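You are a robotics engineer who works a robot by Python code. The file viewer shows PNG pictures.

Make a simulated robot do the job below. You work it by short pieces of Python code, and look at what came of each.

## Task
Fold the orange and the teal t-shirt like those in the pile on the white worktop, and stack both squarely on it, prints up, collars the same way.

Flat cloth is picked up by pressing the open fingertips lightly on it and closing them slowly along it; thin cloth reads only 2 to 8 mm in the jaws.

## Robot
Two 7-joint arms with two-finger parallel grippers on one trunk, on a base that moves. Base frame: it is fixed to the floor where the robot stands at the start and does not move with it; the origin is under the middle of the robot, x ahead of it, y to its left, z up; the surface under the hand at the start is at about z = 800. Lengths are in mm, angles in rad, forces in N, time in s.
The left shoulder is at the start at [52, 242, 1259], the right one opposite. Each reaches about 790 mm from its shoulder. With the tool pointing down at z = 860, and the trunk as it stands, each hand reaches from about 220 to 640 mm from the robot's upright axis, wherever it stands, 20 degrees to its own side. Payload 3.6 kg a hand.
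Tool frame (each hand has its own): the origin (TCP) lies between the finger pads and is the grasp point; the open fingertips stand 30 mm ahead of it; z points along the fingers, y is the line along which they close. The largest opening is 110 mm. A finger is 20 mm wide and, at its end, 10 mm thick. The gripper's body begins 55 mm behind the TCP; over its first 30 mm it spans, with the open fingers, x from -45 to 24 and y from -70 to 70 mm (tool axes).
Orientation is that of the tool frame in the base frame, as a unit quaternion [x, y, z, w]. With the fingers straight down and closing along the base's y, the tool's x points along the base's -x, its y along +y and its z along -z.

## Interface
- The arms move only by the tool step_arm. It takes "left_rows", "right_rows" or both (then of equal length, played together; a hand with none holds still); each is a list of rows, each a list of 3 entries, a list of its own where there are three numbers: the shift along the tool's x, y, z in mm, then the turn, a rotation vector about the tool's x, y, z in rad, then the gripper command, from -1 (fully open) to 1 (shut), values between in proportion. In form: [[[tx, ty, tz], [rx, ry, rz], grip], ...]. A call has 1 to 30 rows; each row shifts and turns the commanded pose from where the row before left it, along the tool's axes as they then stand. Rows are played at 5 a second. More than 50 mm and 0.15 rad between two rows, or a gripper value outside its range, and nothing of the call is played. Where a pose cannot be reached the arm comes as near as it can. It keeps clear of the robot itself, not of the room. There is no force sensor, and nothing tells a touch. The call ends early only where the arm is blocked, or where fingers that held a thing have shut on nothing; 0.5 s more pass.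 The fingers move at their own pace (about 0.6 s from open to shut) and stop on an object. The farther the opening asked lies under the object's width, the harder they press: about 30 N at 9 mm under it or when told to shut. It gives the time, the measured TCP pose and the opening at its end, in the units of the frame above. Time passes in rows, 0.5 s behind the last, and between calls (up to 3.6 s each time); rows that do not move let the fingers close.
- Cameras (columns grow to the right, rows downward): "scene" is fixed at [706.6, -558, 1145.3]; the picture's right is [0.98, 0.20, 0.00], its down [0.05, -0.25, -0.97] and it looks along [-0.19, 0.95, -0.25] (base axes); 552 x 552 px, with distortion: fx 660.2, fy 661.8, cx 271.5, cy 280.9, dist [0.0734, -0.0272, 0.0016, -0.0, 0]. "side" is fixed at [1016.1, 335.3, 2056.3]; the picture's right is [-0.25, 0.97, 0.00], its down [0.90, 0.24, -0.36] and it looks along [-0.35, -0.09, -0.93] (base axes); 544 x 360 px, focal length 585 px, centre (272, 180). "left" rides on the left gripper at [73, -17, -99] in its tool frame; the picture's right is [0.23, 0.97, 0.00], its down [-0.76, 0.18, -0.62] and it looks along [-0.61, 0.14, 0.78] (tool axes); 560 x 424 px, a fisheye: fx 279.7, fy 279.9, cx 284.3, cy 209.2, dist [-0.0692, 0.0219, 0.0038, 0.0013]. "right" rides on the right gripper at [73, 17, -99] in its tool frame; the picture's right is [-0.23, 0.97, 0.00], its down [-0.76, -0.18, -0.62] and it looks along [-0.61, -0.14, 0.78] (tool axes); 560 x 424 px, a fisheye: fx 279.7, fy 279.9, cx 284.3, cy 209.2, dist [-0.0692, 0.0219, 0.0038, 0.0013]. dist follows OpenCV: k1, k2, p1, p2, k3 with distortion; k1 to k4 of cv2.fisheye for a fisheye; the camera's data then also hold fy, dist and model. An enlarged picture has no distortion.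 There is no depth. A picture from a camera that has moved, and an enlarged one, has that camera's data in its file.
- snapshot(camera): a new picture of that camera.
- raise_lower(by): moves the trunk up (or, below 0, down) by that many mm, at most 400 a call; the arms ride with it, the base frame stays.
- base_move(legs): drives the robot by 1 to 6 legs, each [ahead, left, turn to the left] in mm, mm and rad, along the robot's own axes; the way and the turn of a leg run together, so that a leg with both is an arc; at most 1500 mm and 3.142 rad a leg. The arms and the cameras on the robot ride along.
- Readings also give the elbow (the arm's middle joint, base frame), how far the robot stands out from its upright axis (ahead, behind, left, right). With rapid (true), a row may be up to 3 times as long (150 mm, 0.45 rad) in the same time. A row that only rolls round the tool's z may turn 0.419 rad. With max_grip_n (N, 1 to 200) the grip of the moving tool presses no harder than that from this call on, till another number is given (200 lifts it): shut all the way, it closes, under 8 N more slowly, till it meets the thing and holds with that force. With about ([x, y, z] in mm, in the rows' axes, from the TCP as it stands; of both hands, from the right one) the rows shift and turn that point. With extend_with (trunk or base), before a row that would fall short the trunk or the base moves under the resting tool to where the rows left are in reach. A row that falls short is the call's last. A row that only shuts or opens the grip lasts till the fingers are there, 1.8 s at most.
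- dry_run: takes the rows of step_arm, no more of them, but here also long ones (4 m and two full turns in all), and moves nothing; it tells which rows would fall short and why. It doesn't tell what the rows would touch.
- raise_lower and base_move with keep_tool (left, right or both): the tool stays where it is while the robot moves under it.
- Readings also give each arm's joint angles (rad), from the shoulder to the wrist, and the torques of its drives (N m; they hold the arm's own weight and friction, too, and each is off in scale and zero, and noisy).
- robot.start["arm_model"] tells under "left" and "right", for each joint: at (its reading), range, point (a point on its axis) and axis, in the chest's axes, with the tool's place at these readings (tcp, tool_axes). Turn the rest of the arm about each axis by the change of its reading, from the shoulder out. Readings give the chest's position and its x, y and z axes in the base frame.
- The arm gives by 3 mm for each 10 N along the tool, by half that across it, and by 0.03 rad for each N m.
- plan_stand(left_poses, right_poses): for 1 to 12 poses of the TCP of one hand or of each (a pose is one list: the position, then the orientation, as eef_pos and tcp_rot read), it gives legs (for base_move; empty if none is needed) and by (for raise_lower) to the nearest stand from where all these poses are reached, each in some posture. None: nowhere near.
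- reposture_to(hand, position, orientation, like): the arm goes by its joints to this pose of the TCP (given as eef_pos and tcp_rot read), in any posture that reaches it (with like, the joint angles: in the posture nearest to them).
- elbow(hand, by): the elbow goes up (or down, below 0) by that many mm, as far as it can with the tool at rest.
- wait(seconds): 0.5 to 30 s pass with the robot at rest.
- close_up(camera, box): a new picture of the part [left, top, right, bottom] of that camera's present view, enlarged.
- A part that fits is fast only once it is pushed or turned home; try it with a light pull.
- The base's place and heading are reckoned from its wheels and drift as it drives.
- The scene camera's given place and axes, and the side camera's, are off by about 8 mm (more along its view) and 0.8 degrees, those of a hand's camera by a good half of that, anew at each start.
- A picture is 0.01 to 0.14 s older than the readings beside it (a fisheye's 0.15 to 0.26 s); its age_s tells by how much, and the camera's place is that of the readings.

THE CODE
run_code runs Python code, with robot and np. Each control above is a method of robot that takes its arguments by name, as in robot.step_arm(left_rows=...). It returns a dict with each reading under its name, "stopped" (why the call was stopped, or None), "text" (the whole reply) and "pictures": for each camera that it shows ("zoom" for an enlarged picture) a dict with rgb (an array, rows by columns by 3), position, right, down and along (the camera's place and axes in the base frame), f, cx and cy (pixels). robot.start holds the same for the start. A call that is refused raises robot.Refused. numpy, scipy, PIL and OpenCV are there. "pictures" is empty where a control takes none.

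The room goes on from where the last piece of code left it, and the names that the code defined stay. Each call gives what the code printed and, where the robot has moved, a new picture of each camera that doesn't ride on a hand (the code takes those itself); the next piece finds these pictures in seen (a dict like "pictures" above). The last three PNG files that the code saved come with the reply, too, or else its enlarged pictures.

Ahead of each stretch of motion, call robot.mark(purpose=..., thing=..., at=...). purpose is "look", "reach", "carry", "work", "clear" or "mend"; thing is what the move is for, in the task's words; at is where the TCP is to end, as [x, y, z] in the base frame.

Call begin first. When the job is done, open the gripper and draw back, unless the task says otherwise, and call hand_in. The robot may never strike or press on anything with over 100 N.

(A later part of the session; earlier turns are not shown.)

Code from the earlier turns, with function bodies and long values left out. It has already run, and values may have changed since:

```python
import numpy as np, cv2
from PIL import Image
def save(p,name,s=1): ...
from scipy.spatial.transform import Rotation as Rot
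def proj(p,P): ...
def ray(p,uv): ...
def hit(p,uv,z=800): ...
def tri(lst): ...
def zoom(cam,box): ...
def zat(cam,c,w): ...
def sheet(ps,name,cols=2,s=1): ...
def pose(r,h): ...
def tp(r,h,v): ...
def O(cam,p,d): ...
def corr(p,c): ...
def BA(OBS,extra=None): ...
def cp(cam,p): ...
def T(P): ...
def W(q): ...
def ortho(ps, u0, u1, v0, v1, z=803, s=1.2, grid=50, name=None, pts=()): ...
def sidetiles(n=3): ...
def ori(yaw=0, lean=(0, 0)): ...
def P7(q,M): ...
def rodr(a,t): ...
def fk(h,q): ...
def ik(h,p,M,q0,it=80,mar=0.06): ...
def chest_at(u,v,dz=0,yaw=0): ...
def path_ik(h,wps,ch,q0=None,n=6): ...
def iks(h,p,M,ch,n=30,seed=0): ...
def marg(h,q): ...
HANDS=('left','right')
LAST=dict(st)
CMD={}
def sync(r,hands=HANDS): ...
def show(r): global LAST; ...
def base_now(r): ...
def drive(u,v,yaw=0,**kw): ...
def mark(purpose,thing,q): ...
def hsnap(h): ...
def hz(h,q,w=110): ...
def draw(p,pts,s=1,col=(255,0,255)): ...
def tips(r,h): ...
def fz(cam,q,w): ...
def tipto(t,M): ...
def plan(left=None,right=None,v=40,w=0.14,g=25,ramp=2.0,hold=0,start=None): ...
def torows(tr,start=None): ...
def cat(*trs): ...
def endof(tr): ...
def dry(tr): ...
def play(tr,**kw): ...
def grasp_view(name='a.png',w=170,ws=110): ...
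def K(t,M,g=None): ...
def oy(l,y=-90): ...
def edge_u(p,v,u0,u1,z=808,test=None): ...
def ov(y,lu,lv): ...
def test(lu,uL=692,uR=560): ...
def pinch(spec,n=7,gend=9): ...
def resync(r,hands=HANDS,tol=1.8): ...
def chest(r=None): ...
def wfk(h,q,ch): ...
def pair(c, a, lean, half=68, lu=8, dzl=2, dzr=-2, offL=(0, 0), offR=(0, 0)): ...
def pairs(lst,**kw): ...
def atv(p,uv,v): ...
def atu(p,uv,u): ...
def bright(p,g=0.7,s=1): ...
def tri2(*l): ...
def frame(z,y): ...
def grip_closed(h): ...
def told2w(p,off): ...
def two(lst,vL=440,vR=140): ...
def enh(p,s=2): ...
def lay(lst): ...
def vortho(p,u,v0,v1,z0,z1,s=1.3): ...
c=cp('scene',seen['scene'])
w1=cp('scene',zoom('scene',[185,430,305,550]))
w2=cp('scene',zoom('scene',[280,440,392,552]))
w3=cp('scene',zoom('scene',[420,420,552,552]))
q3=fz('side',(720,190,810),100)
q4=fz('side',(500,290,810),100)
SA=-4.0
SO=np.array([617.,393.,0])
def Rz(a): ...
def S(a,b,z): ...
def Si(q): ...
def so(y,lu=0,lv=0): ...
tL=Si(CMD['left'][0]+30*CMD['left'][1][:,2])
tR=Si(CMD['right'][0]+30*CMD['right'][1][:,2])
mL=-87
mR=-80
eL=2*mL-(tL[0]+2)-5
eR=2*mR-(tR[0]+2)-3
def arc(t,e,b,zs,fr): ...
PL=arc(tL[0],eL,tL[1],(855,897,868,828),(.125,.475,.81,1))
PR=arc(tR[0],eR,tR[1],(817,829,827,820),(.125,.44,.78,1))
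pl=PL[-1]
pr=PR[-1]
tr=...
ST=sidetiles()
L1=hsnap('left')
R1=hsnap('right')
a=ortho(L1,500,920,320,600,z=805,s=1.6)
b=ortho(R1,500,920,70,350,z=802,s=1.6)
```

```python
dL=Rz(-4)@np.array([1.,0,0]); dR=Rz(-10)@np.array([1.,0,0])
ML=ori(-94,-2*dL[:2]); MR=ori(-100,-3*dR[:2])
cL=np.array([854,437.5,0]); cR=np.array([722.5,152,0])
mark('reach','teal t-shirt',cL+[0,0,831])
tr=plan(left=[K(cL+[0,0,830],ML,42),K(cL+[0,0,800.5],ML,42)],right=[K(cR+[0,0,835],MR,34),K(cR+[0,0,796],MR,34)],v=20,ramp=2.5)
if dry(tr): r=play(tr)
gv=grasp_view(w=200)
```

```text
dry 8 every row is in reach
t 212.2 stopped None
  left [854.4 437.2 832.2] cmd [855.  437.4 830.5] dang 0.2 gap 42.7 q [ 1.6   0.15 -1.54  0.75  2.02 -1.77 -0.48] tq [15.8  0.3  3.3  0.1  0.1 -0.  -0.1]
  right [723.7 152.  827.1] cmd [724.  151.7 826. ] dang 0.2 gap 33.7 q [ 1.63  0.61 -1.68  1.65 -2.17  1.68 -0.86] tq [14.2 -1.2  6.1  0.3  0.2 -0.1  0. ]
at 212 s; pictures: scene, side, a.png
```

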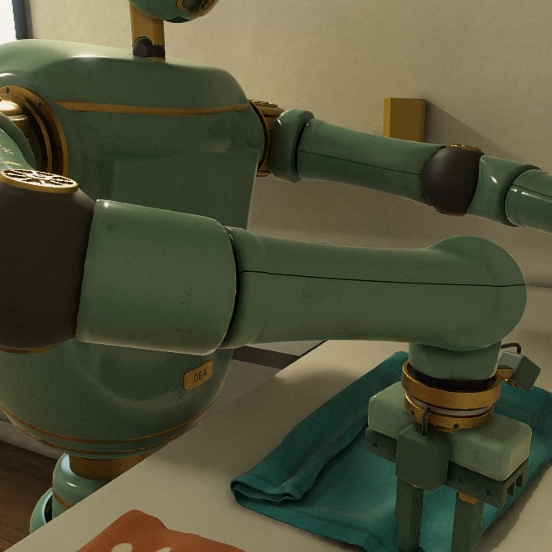

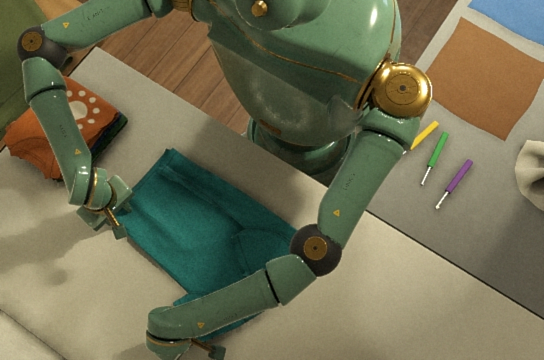

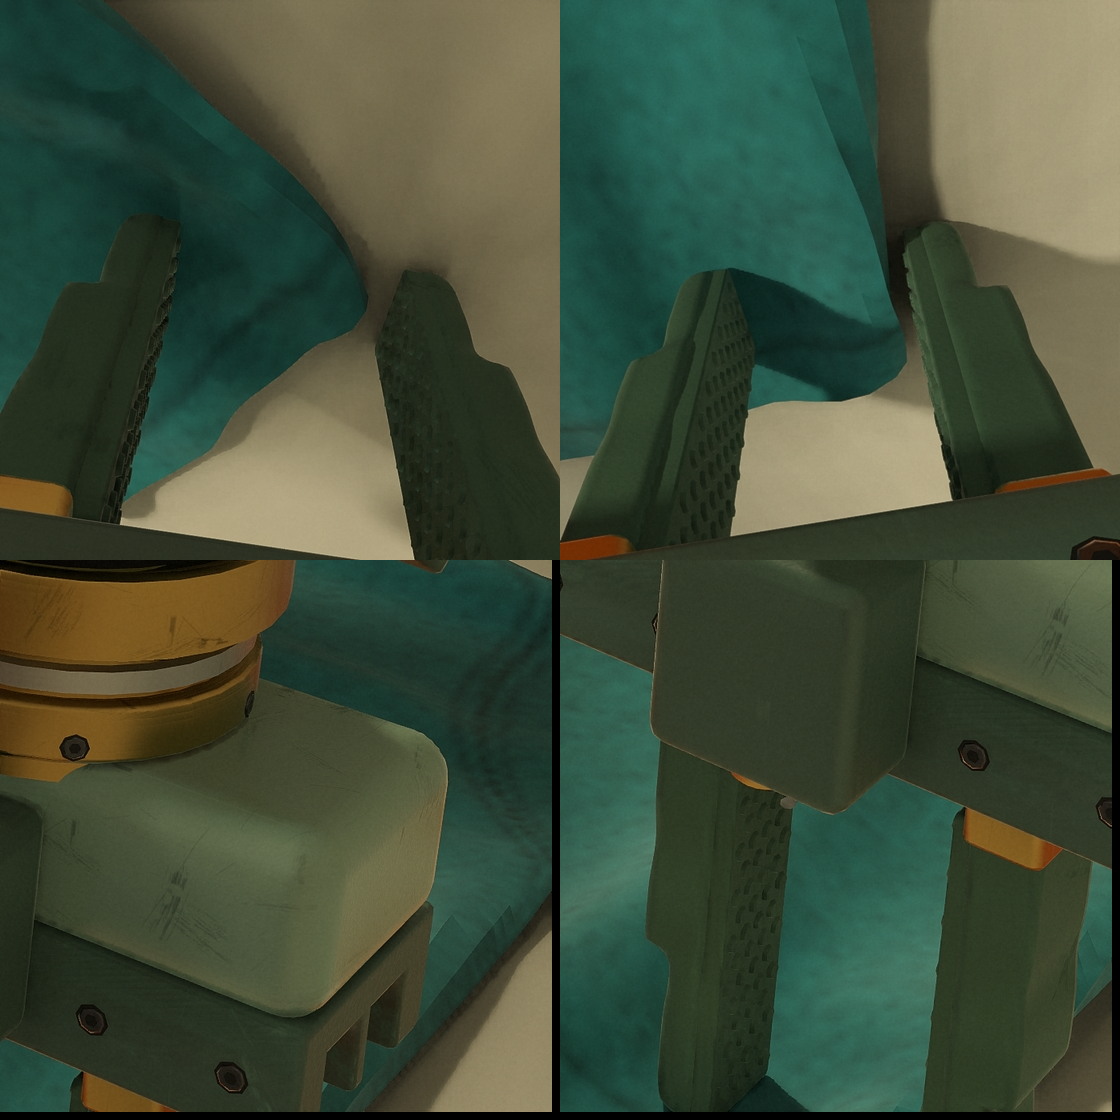

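```python
mark('reach','teal t-shirt',[836,438,830])
r=play(pinch({'left':(cL-18*dL+[0,0,799.5],ML),'right':(cR-14*dR+[0,0,795],MR)}))
o=grasp_view('a.png')
tl=sidetiles()
_=ortho(tl,480,930,80,680,s=1.6,name='b.png')
```

```text
t 214.1 stopped None
  left [837.5 438.1 833.2] cmd [837.1 438.7 829.5] dang 0.5 gap 3.2 q [ 1.6   0.24 -1.56  0.95  2.01 -1.76 -0.38] tq [13.6  0.1  2.8  0.4  0.4 -0.1 -0.1]
  right [710.9 154.6 827.8] cmd [710.3 154.2 825. ] dang 0.2 gap 3.1 q [ 1.63  0.63 -1.68  1.71 -2.18  1.68 -0.81] tq [11.4 -0.3  4.6  1.1  0.3  0.3  0. ]
at 214 s; pictures: scene, side, a.png, b.png
```

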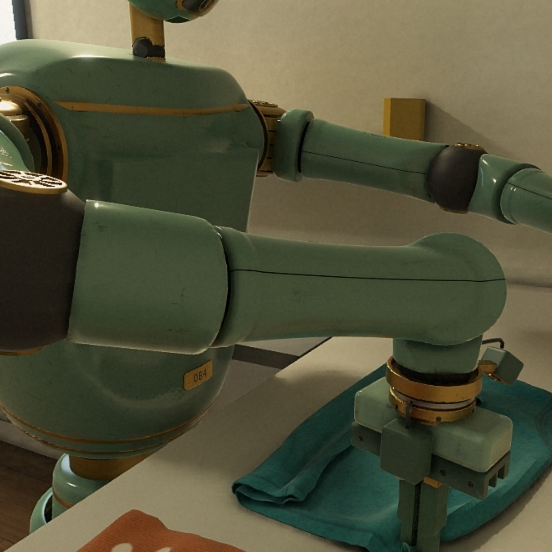

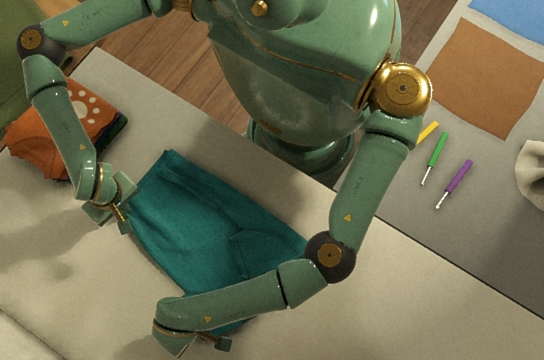

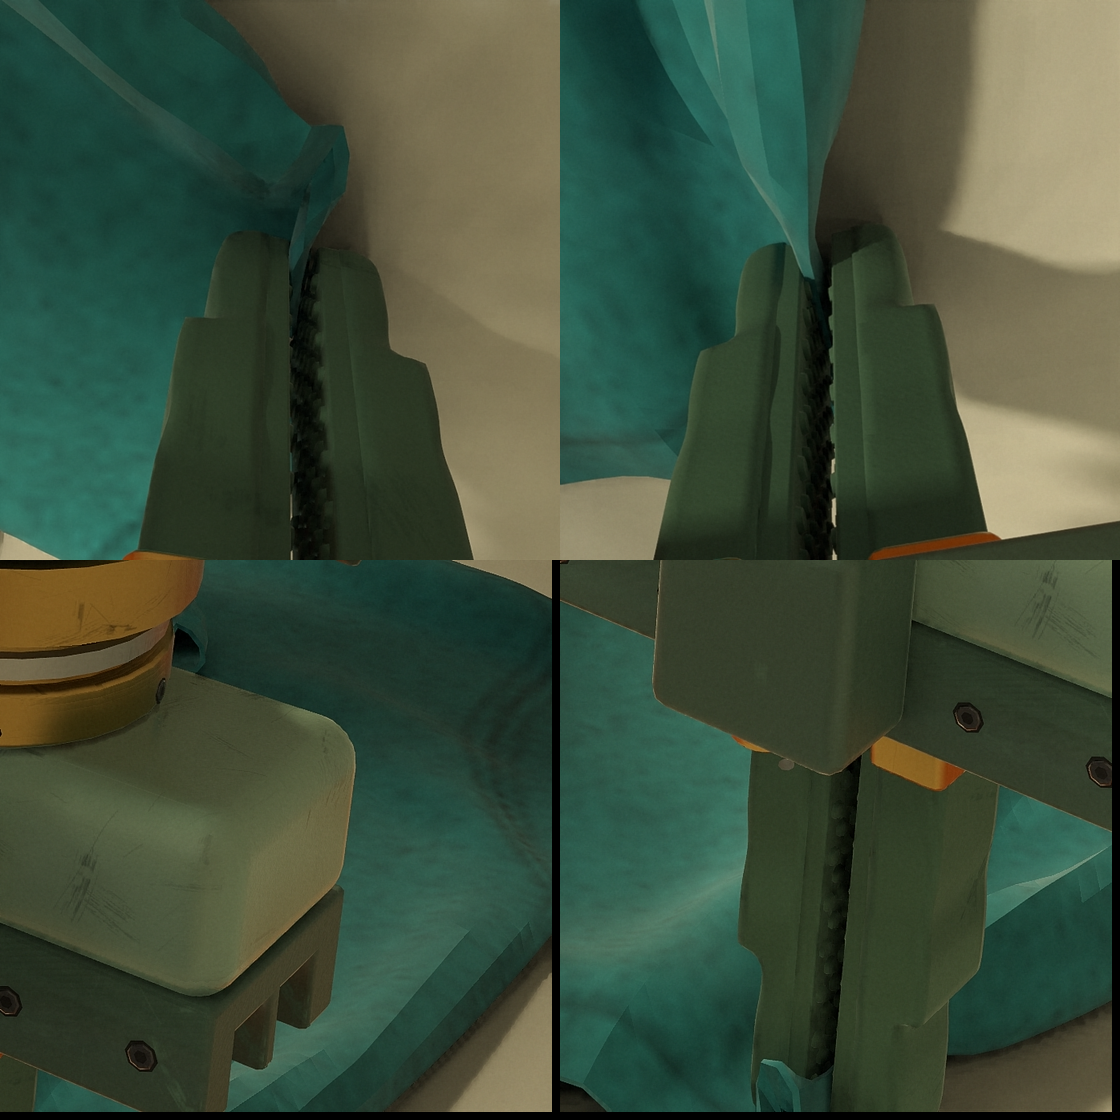

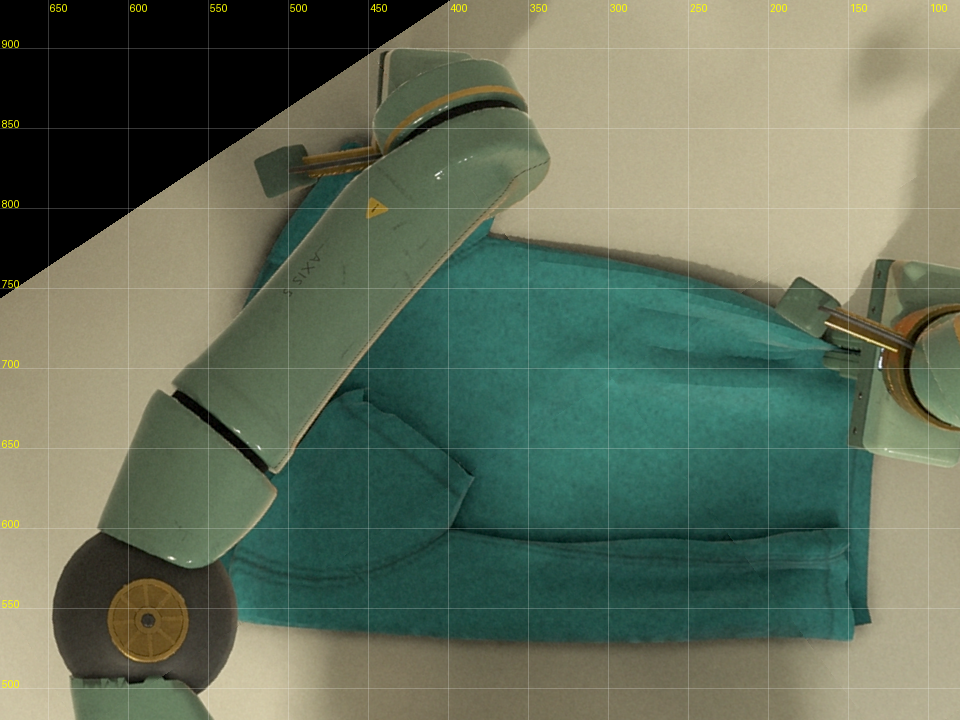

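```python
L=[K((802,441,852),ori(-94,(0,0)),0),K((716,446,902),ori(-94,(5,0)),0),K((632,451,877),ori(-94,(9,0)),0),K((586,454,838),ori(-94,(10,0)),0)]
R=[K((704,155,812),ori(-99,(3,0)),0),K((691,156,829),ori(-96,(14,0)),0),K((674,158,827),ori(-94,(26,0)),0),K((661,159,819),ori(-93,(34,0)),0)]
tr=plan(left=L,right=R,v=26,hold=1)
if dry(tr):
    mark('work','teal t-shirt',[581,454,868])
    r=play(tr)
    tl=sidetiles()
    _=ortho(tl,480,880,80,680,s=1.6,name='b.png')
    sheet([hsnap('left'),hsnap('right'),fz('scene',[680,150,815],200),fz('scene',[660,400,815],200)],'a.png')
```

```text
dry 16 every row is in reach
t 217.9 stopped None
  left [581.4 454.  867. ] cmd [580.8 454.  867.5] dang 0.2 gap 3.2 q [ 1.75  0.7  -1.8   2.4   1.73 -1.74  0.63] tq [11.  -0.   5.2  0.9  0.  -0.1 -0.1]
  right [645.2 159.7 845.2] cmd [644.2 159.  843.9] dang 0.6 gap 3.1 q [ 2.24  0.35 -2.56  2.38 -2.85  1.23  0.51] tq [12.1 -0.5  4.3  0.3 -0.3  0.3  0. ]
at 218 s; pictures: scene, side, b.png, a.png
```

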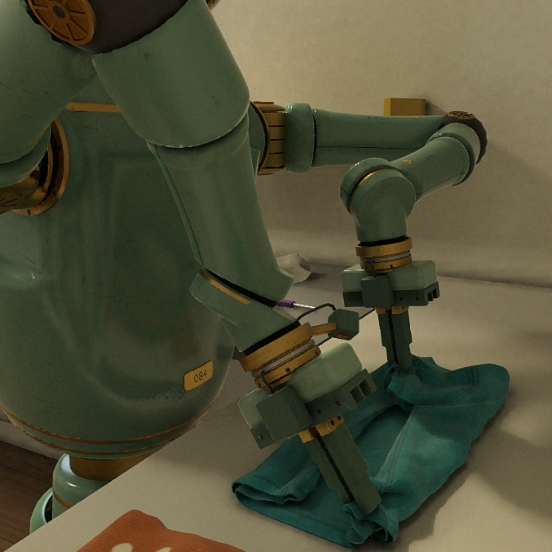

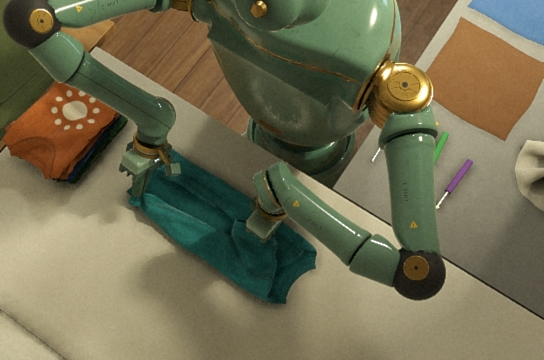

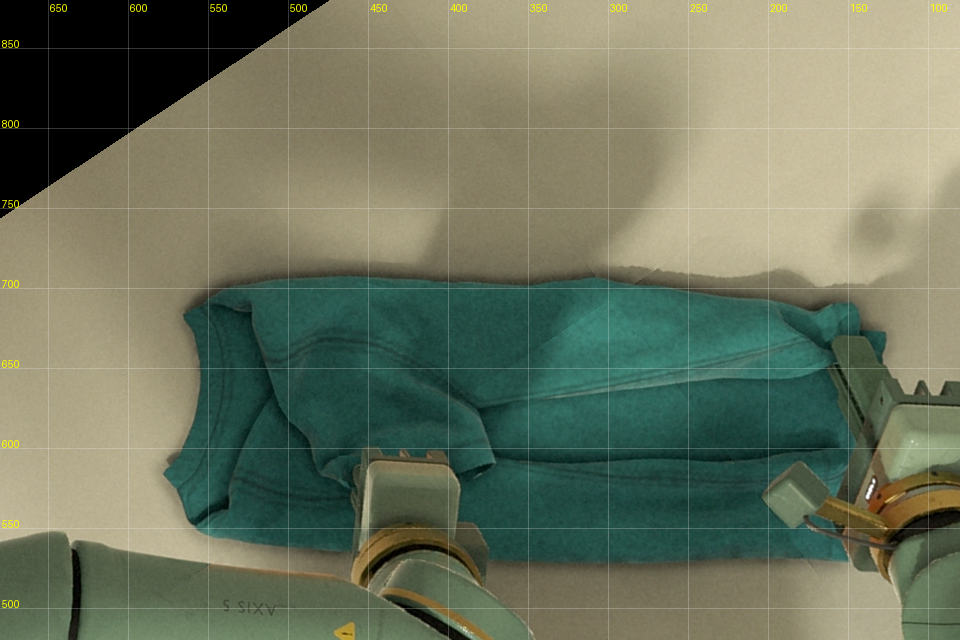

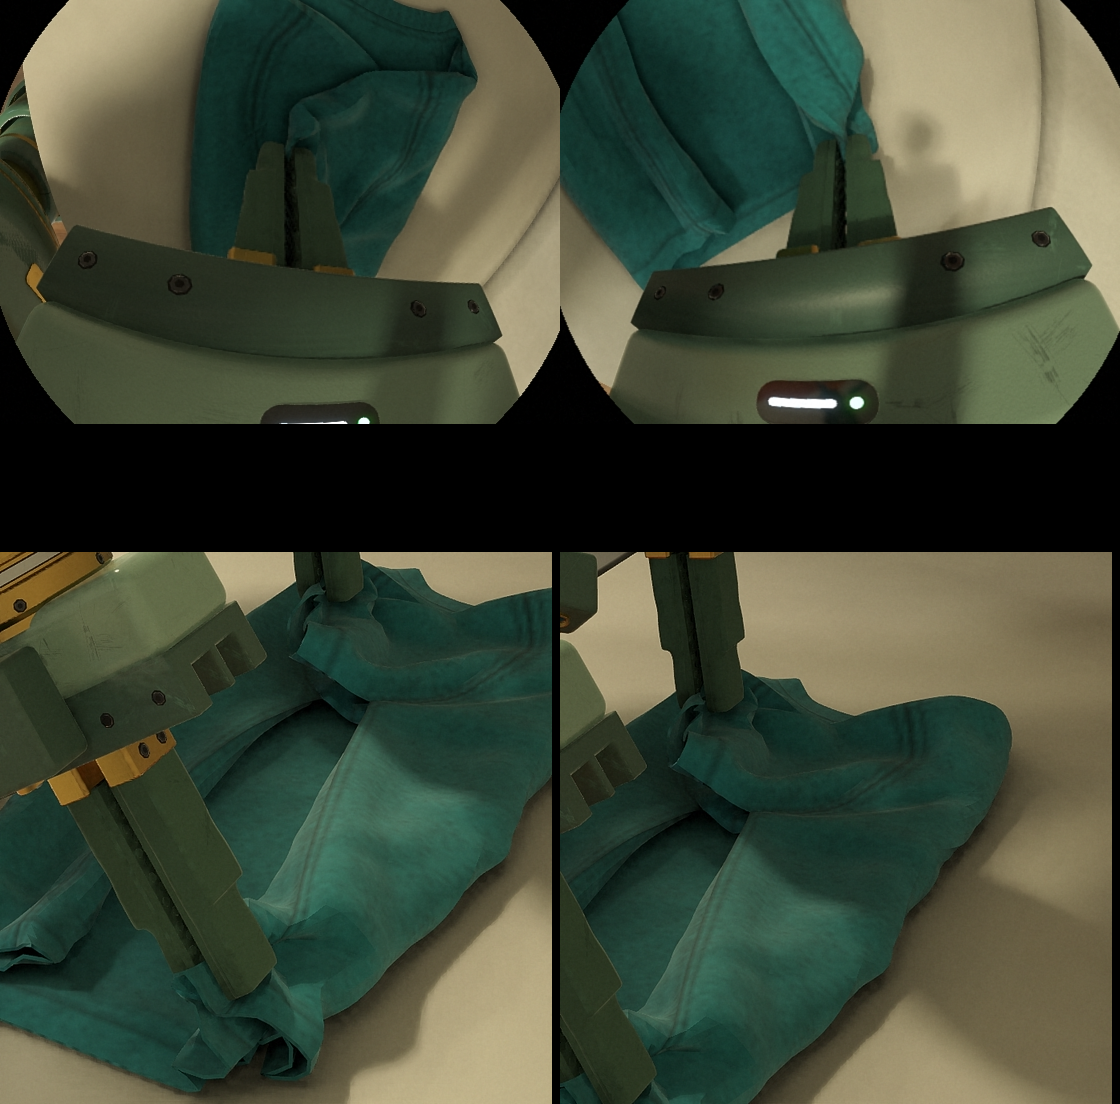

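```python
sheet([fz('scene',[670,150,812],90),fz('side',[660,170,815],80),hz('right',[665,170,815],200),fz('scene',[600,440,830],110)],'a.png')
bright('a.png') if False else None
im=np.array(Image.open('a.png').convert('RGB')); Image.fromarray((255*(im/255.)**0.65).astype(np.uint8)).save('a.png')
```

```text
at 218 s; pictures: a.png
```

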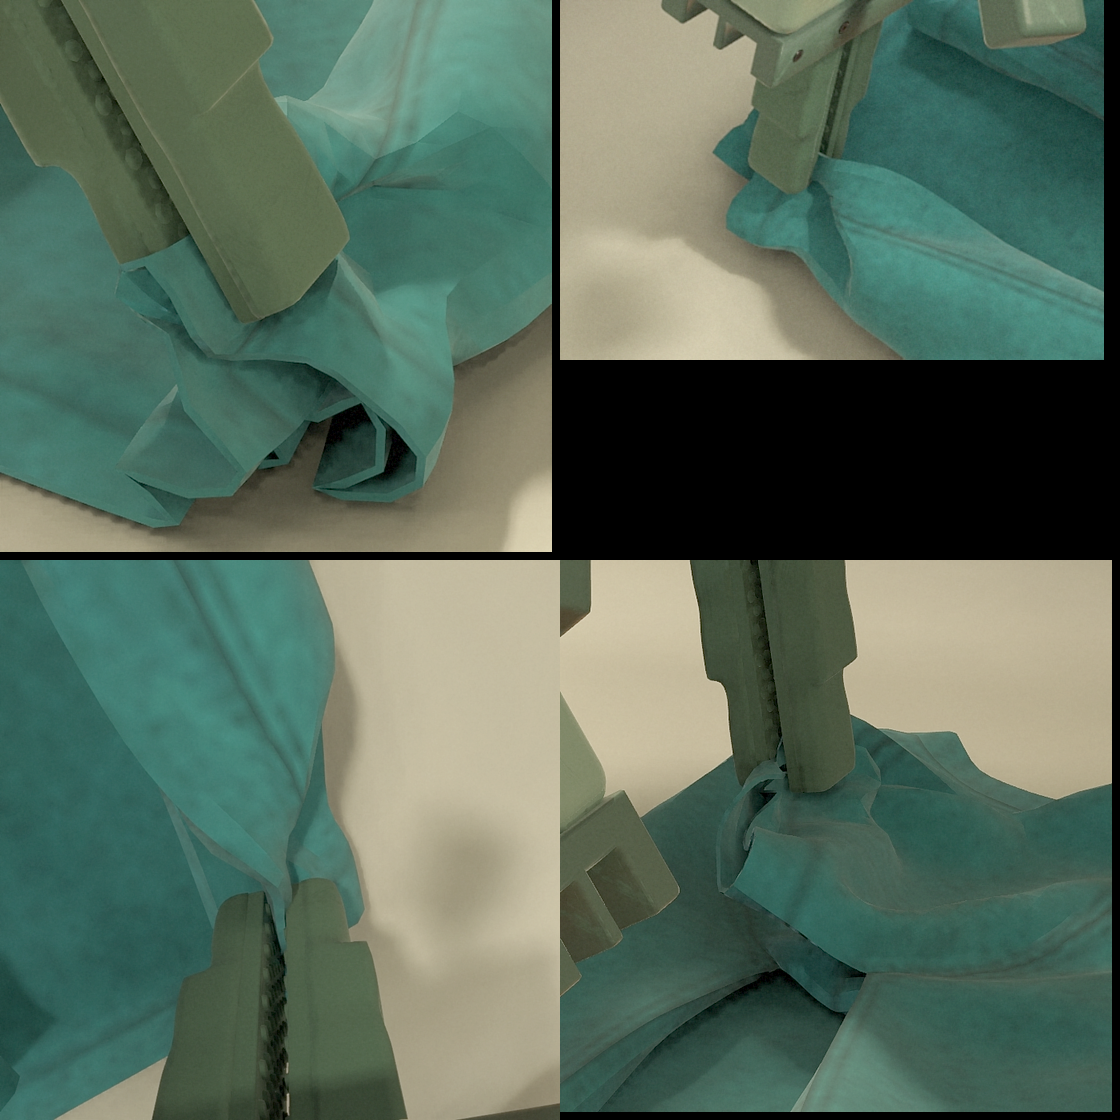

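```python
L=[K((582,454,836),ori(-94,(9,0)),22),K((560,454,838),ori(-94,(3,0)),22),K((560,440,880),ori(-104,(0,0)),30)]
R=[K((654,159,817),ori(-93,(34,0)),22),K((630,159,821),ori(-93,(30,0)),22),K((600,150,872),ori(-80,(15,0)),30)]
tr=plan(left=L,right=R,v=20,g=8,hold=0)
if dry(tr):
    mark('clear','teal t-shirt',[560,440,910])
    r=play(tr)
    tl=sidetiles()
    _=ortho(tl,480,880,80,680,s=1.6,name='b.png')
    sheet([hsnap('left'),hsnap('right'),fz('scene',[660,150,812],130),fz('scene',[620,420,815],170)],'a.png')
```

```text
dry 9 right hand would fall short: row 4 (row 4: joint 3, 5 at its end (1 is at the shoulder); short by 10.0 mm and 0.0 rad; another posture of the arm reaches the last pose; with extend_with the robot looks for a place from which the rows are in reach)
at 218 s; pictures: scene, side
```

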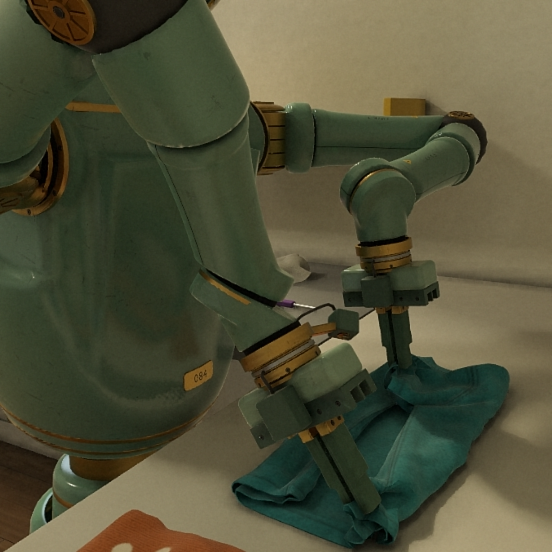

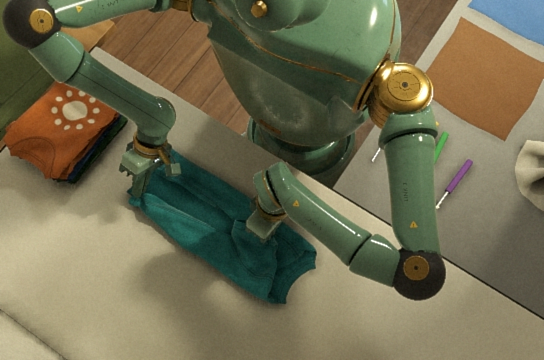

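```python
R=[K((654,159,817),ori(-93,(31,0)),22),K((630,159,821),ori(-92,(22,0)),22),K((600,150,872),ori(-80,(6,0)),30)]
tr=plan(left=L,right=R,v=20,g=8,hold=0)
if dry(tr):
    mark('clear','teal t-shirt',[560,440,910])
    r=play(tr)
    tl=sidetiles()
    _=ortho(tl,480,880,80,680,s=1.6,name='b.png')
    sheet([hsnap('left'),hsnap('right'),fz('scene',[660,150,812],130),fz('scene',[620,420,815],170)],'a.png')
```

```text
dry 9 every row is in reach
t 225.9 stopped None
  left [560.1 439.7 910.6] cmd [560. 440. 910.] dang 0.2 gap 30.4 q [ 1.86  0.66 -1.72  2.36  2.08 -1.76  0.43] tq [11.1 -0.   5.6 -0.   0.1 -0.  -0.2]
  right [597.2 149.8 901.2] cmd [596.9 150.  901.8] dang 0.2 gap 29.9 q [ 2.32  0.65 -2.28  2.35 -1.95  1.2  -0.49] tq [11.5 -2.4  5.5 -0.8 -0.1  0.1  0. ]
at 226 s; pictures: scene, side, b.png, a.png
```

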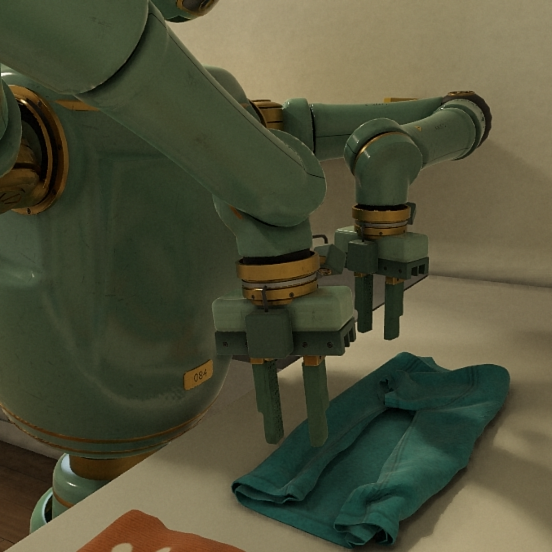

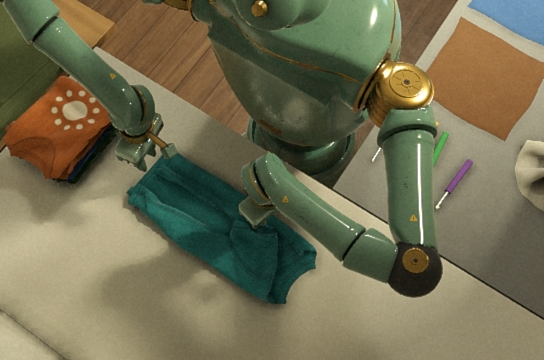

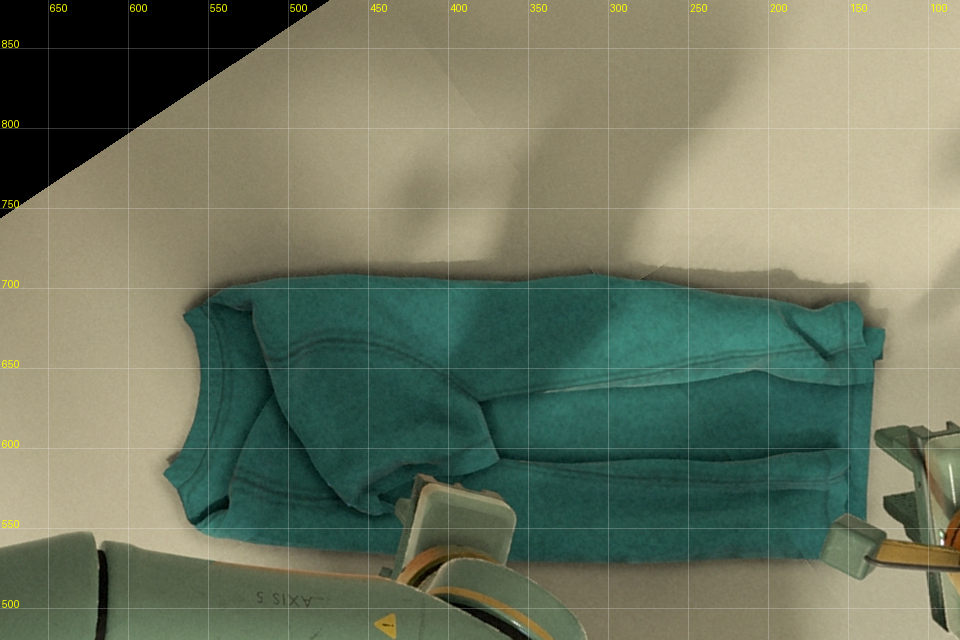

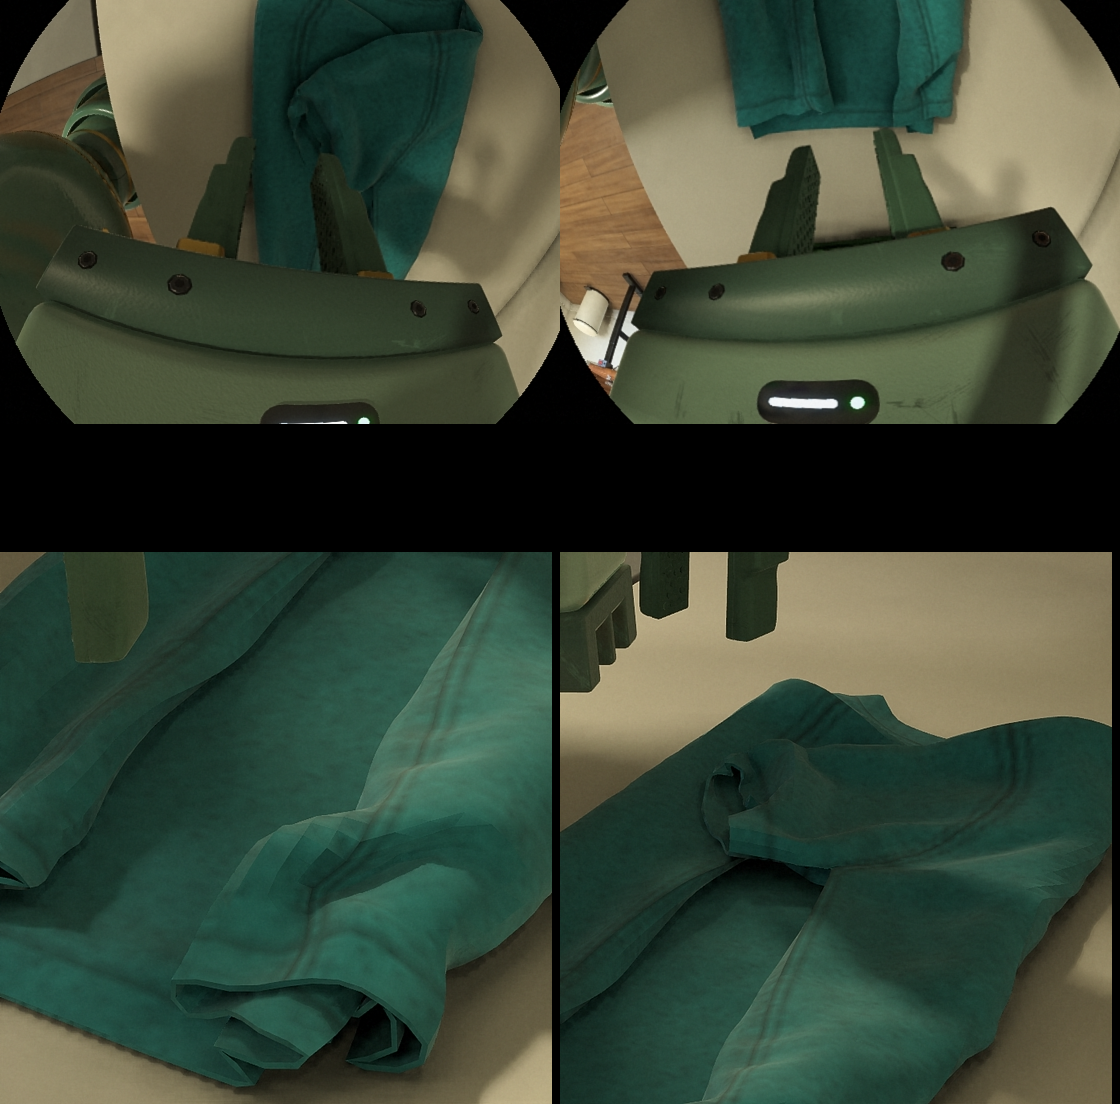

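```python
pr=hz('right',[610,160,805],330)
A=ortho(pr,500,730,100,260,z=805,s=3.5,grid=20)
B=ortho(tl,500,730,100,260,z=805,s=3.5,grid=20)
Image.fromarray(np.hstack([A,B])).save('a.png')
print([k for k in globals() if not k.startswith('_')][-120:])
print(LAST['robot x, y, heading'],base_now(LAST),T(LAST['chest position']))
for h in HANDS: print(h,[ (j['range']) for j in robot.start['arm_model'][h]['joints']] if 'joints' in robot.start['arm_model'][h] else robot.start['arm_model'][h].keys())
```

```text
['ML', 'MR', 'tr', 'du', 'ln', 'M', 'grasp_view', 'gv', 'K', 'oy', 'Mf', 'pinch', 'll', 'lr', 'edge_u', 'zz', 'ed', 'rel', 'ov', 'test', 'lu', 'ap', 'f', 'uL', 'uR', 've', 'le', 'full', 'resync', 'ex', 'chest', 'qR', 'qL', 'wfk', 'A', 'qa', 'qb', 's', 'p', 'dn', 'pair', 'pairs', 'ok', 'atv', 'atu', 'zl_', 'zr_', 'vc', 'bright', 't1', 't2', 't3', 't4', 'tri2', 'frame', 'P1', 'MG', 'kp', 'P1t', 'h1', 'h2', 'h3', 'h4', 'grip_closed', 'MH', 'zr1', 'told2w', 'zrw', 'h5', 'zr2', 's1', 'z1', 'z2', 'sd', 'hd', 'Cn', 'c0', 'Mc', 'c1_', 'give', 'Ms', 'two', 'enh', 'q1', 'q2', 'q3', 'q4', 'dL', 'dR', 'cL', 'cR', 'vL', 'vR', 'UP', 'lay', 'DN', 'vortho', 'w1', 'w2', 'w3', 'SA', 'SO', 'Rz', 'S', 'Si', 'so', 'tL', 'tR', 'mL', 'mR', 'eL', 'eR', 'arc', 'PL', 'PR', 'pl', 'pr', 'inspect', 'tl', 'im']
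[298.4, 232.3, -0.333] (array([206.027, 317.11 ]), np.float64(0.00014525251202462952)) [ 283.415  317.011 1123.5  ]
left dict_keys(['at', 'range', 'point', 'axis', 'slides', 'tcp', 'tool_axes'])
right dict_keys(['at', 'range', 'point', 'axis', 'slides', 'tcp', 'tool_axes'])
at 226 s; pictures: a.png
```

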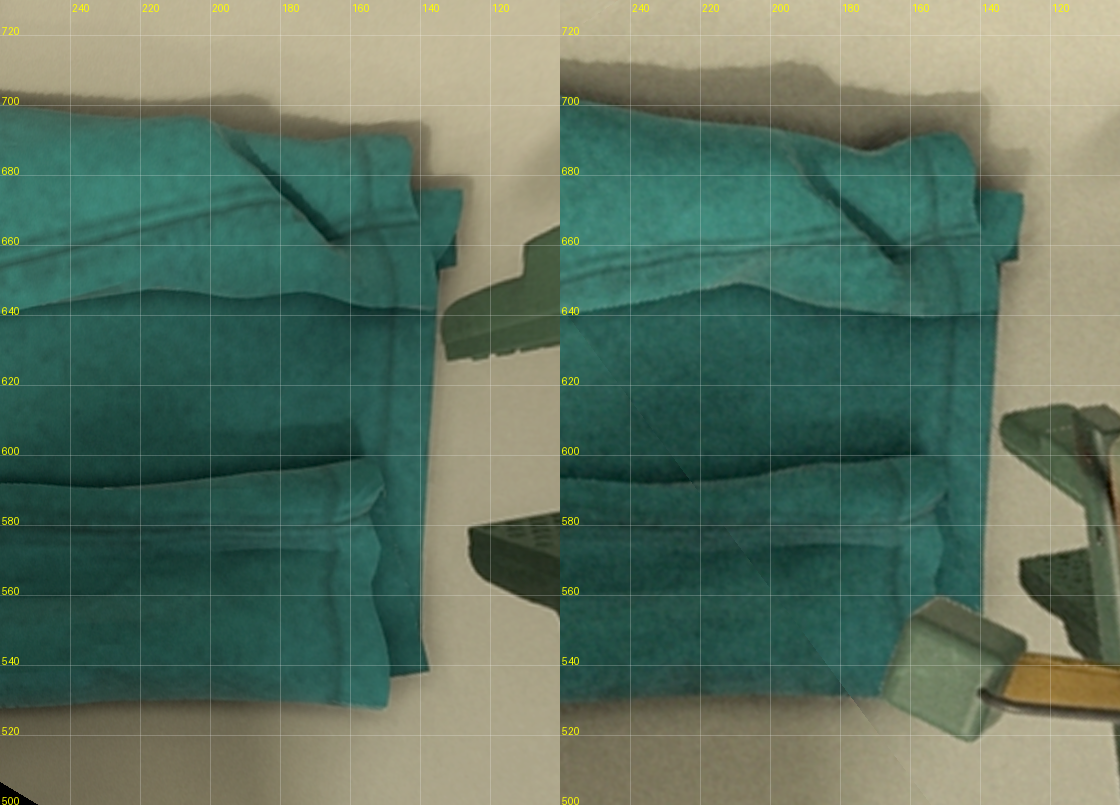

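```python
uL,uR=673,551
def build(lv=4,lu=3,vend=430,le=-18):
    ap=plan(left=[K((630,310,895),ov(-140,0,0),46),K((uL,149,850),ov(-180,-lu,lv),52)],right=[K((572,154,872),ov(-42,3,2),42),K((uR,158,850),ov(0,lu,lv),48)])
    e=endof(ap)
    f=plan(left=[K((uL,149,801),ov(-180,-lu,lv),52),K((uL,167,801),ov(-180,-lu,lv+3),0),K((uL,190,900),ov(-180,-lu,0),0),K((uL,230,1000),ov(-180,-lu,-5)),K((uL,vend-50,900),ov(-180,-lu,-12)),K((uL,vend,845),ov(-180,-lu,le))],
           right=[K((uR,158,797),ov(0,lu,lv),48),K((uR,176,797),ov(0,lu,lv+3),0),K((uR,199,900),ov(0,lu,0),0),K((uR,239,1000),ov(0,lu,-5)),K((uR,vend-41,900),ov(0,lu,-12)),K((uR,vend+9,845),ov(0,lu,le))],start=e)
    return ap,f
for lv in (4,0):
    ap,f=build(lv)
    dry(ap); dry(cat(ap,f))
```

```text
dry 12 left hand would fall short: row 12 (row 12: joint 2 at its end (1 is at the shoulder); short by 5.0 mm and 0.017 rad; the last pose is in reach with the trunk moved by -50.0 mm; with extend_with the robot looks for a place from which the rows are in reach)
dry 30 left hand would fall short: row 12, 14 (row 12: joint 2 at its end (1 is at the shoulder); short by 5.0 mm and 0.017 rad; another posture of the arm reaches the last pose; with extend_with the robot looks for a place from which the rows are in reach)
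dry 12 every row is in reach
dry 30 every row is in reach
at 226 s; pictures: scene, side
```

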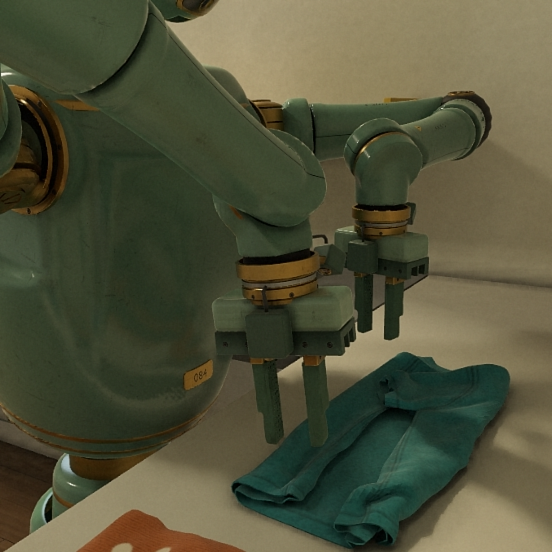

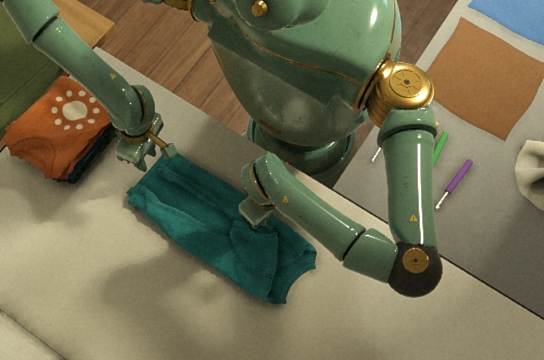

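```python
def build(sh,lvL=5.5,lvR=4,luL=2,luR=4,vend=410,le=-18):
    ap=plan(left=[K((630,310+sh,895),ov(-140,0,0),46),K((uL,149+sh,850),ov(-180,-luL,lvL),52)],right=[K((572,154+sh,872),ov(-42,3,2),42),K((uR,158+sh,850),ov(0,luR,lvR),48)])
    e=endof(ap)
    f=plan(left=[K((uL,149+sh,801),ov(-180,-luL,lvL),52),K((uL,167+sh,801),ov(-180,-luL,lvL+5),0),K((uL,167+sh,900),ov(-180,-luL,0),0),K((uL,180+sh,1000),ov(-180,-luL,-5)),K((uL,vend-50+sh,900),ov(-180,-luL,-12)),K((uL,vend-9+sh,845),ov(-180,-luL,le))],
           right=[K((uR,158+sh,797),ov(0,luR,lvR),48),K((uR,176+sh,797),ov(0,luR,lvR+5),0),K((uR,176+sh,900),ov(0,luR,0),0),K((uR,189+sh,1000),ov(0,luR,-5)),K((uR,vend-41+sh,900),ov(0,luR,-12)),K((uR,vend+sh,845),ov(0,luR,le))],start=e)
    return ap,f
for sh,ve in ((20,430),(30,430),(40,430),(30,460)):
    ap,f=build(sh,vend=ve); print(sh,ve); dry(cat(ap,f))
```

```text
20 430
dry 31 right hand would fall short: row 30 (row 30: joint 2 at its end (1 is at the shoulder); short by 6.0 mm and 0.017 rad; no clear posture reaches the last pose from here; it does with the base 71.0 mm ahead and 71.0 to the left and the trunk moved by 150.0; with extend_with the robot looks for a place from which the rows are in reach)
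30 430
dry 31 right hand would fall short: row 29, 30 (row 29: joint 2 at its end (1 is at the shoulder); short by 8.0 mm and 0.017 rad; no clear posture reaches the last pose from here; it does with the base 0.0 mm ahead and 100.0 to the left and the trunk moved by -150.0; with extend_with the robot looks for a place from which the rows are in reach)
40 430
dry 31 right hand would fall short: row 29, 30 (row 29: joint 2 at its end (1 is at the shoulder); short by 18.0 mm and 0.035 rad; no clear posture reaches the last pose from here; it does with the base 0.0 mm ahead and 100.0 to the left and the trunk moved by -150.0; with extend_with the robot looks for a place from which the rows are in reach)
30 460
dry 31 right hand would fall short: row 28, 29, 30 (row 28: joint 2 at its end (1 is at the shoulder); short by 15.0 mm and 0.017 rad; no clear posture reaches the last pose from here; it does with the base 0.0 mm ahead and 200.0 to the left; with extend_with the robot looks for a place from which the rows are in reach)
at 226 s; pictures: scene, side
```

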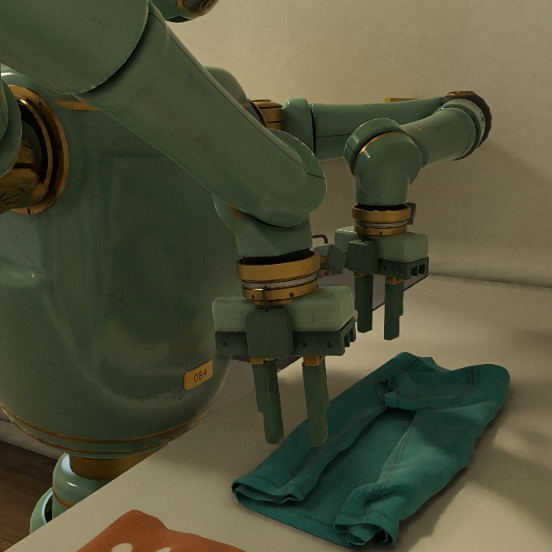

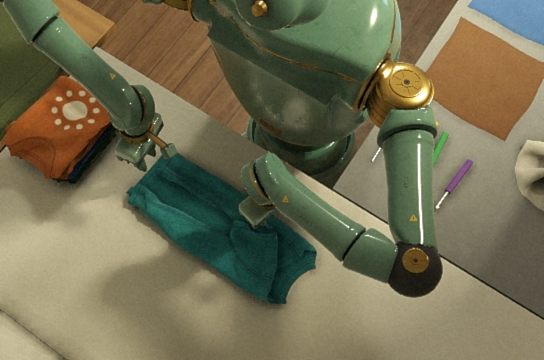

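```python
mark('reach','teal t-shirt',[673,149,880])
r=drive(206,295)
lvL,lvR,luL,luR=5.5,4,2,4
ap=plan(left=[K((630,295,895),ov(-140,0,0),46),K((uL,150,845),ov(-180,-luL,lvL),52)],right=[K((572,145,868),ov(-42,3,2),42),K((uR,158,840),ov(0,luR,lvR),48)])
if dry(ap):
    r=play(ap)
    pl=hz('left',[670,150,810],240); pr=hz('right',[550,158,808],240)
    A=ortho(pr,500,730,100,260,z=805,s=3.5,grid=20)
    B=ortho(pl,500,730,100,260,z=805,s=3.5,grid=20)
    Image.fromarray(np.hstack([A,B])).save('a.png')
    sheet([pl,pr,fz('scene',[610,150,850],260),fz('side',[610,150,900],150)],'b.png')
```

```text
t 227.2 stopped None
  left [559.8 417.9 909.9] cmd [559.8 417.9 909.9] dang 0.0 gap 30.4 q [ 1.85  0.66 -1.72  2.36  2.08 -1.76  0.42] tq [11.5  0.1  5.2 -0.3  0.1  0.  -0.1]
  right [597.6 127.6 901.5] cmd [597.6 127.6 901.5] dang 0.0 gap 29.9 q [ 2.32  0.65 -2.28  2.35 -1.95  1.2  -0.49] tq [11.9 -2.1  5.5 -0.3  0.   0.1  0. ]
  base (array([210.041, 292.362]), np.float64(-0.0008547474879753714)) chest [ 283.  295. 1124.] [ 0.923 -0.322 -0.21 ]
dry 12 every row is in reach
t 230.3 stopped None
  left [673.6 146.4 875.2] cmd [674.  147.1 874.8] dang 0.3 gap 51.5 q [ 1.6  -0.36 -1.51  0.96  2.07 -2.07 -1.12] tq [14.4 -2.1  5.2  0.6  0.2 -0.2 -0.1]
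  right [548.9 155.1 869.7] cmd [548.9 155.9 869.9] dang 0.2 gap 47.0 q [ 2.24  0.56 -2.31  2.46 -2.09  1.08 -1.58] tq [11.9 -1.2  5.2  0.1  0.1 -0.   0. ]
at 230 s; pictures: scene, side, a.png, b.png
```

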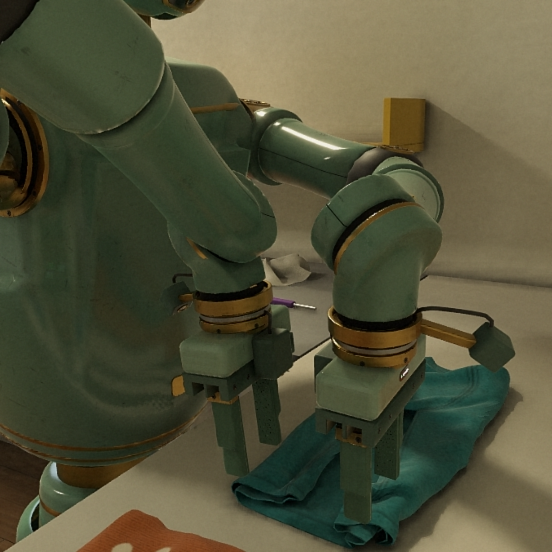

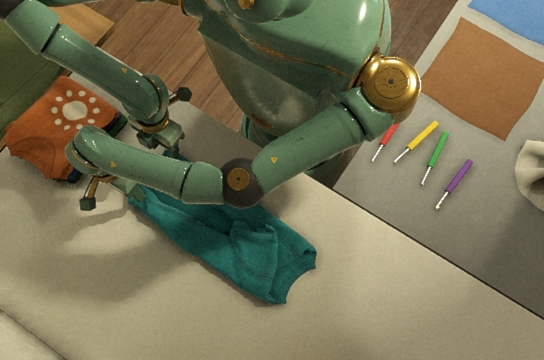

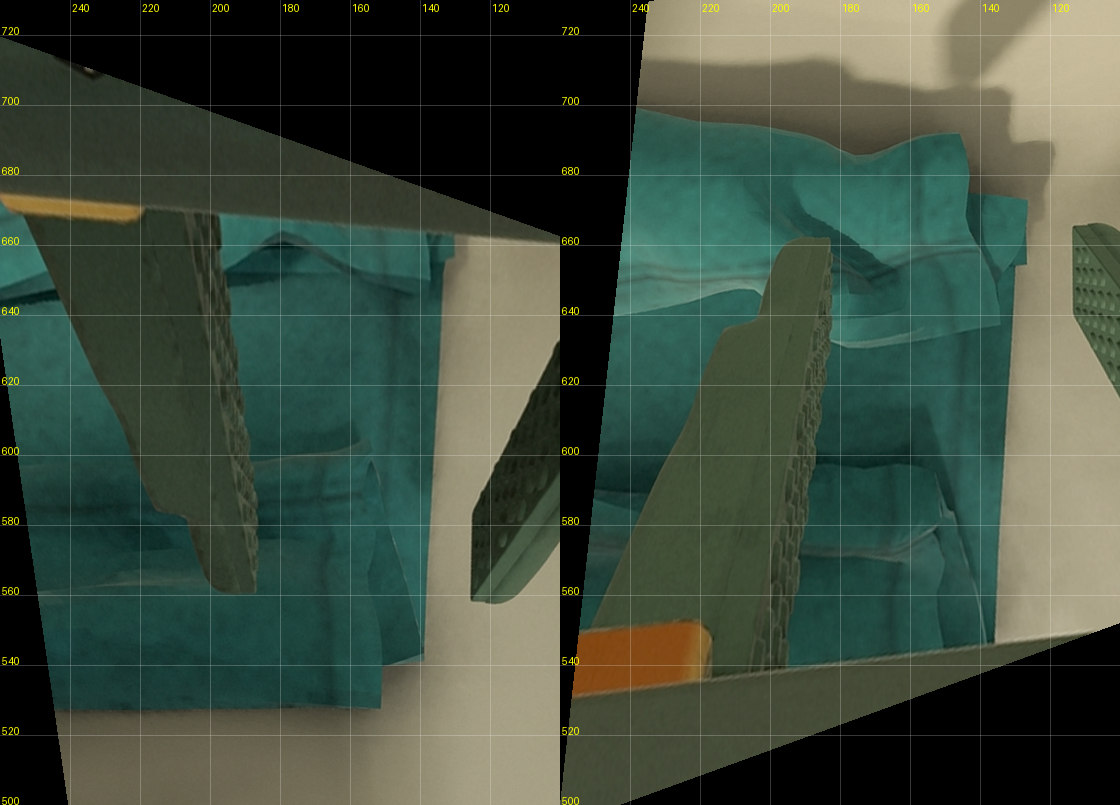

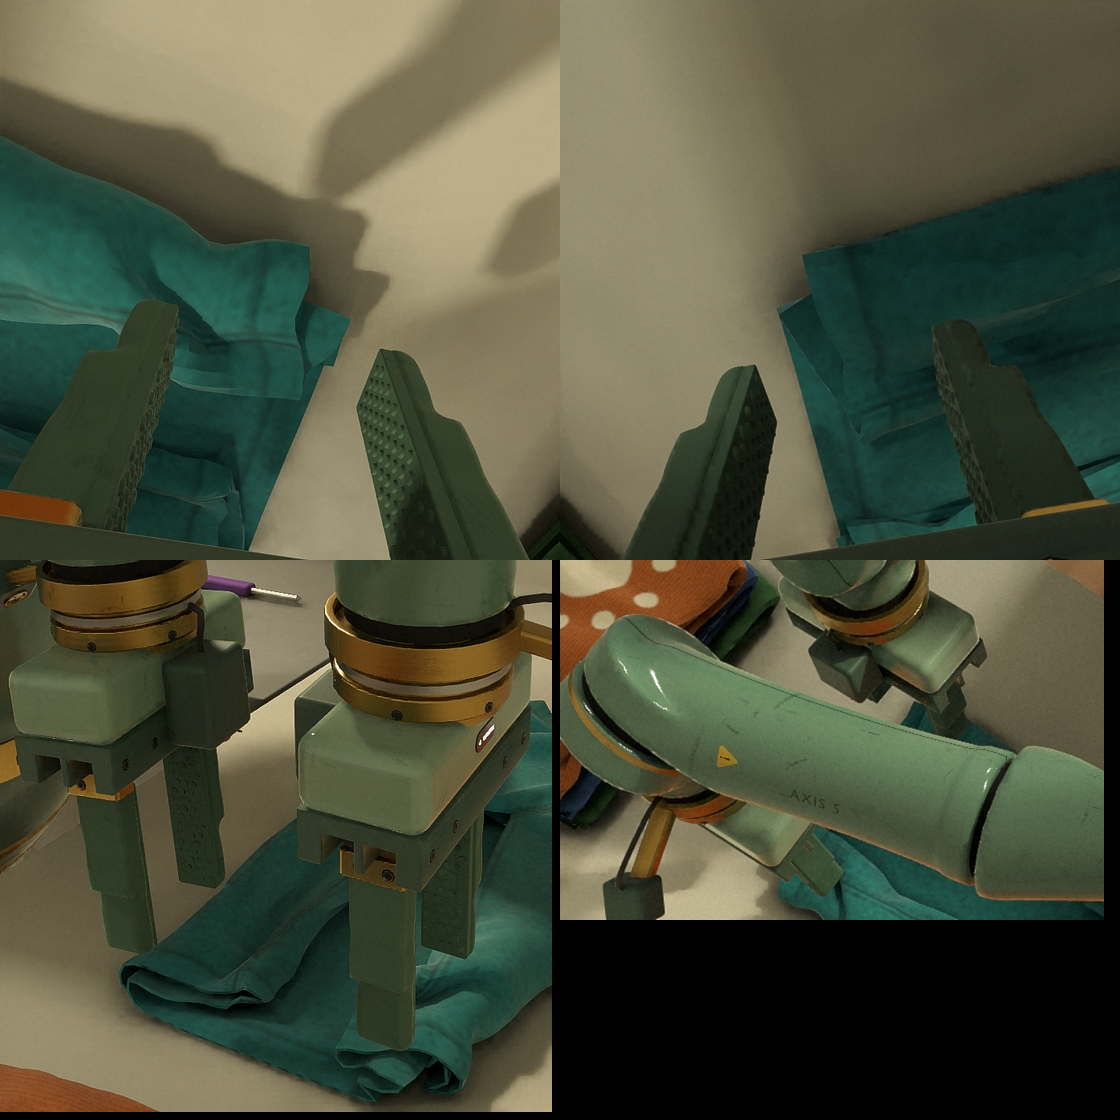

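```python
uL,uR=670,551
tr=plan(left=[K((uL,149,815),ov(-180,-luL,lvL),52),K((uL,148,802.5),ov(-180,-luL,lvL),52)],right=[K((uR,158,810),ov(0,luR,lvR),48),K((uR,158,797),ov(0,luR,lvR),48)],v=16,hold=1)
if dry(tr):
    mark('reach','teal t-shirt',[670,146,832])
    r=play(tr)
    o=grasp_view('a.png',w=200,ws=100)
```

```text
dry 6 every row is in reach
t 231.5 stopped None
  left [670.8 144.9 835. ] cmd [671.  145.1 832.3] dang 0.4 gap 51.1 q [ 1.52 -0.37 -1.54  0.92  1.96 -2.   -1.18] tq [11.3 -2.1  3.3  1.   0.2  0.4 -0. ]
  right [549.  155.4 829.9] cmd [548.9 155.9 826.9] dang 0.3 gap 47.2 q [ 2.09  0.55 -2.32  2.42 -2.26  1.11 -1.54] tq [ 8.9 -2.1  3.   2.7  0.4 -0.2  0.1]
at 232 s; pictures: scene, side, a.png
```

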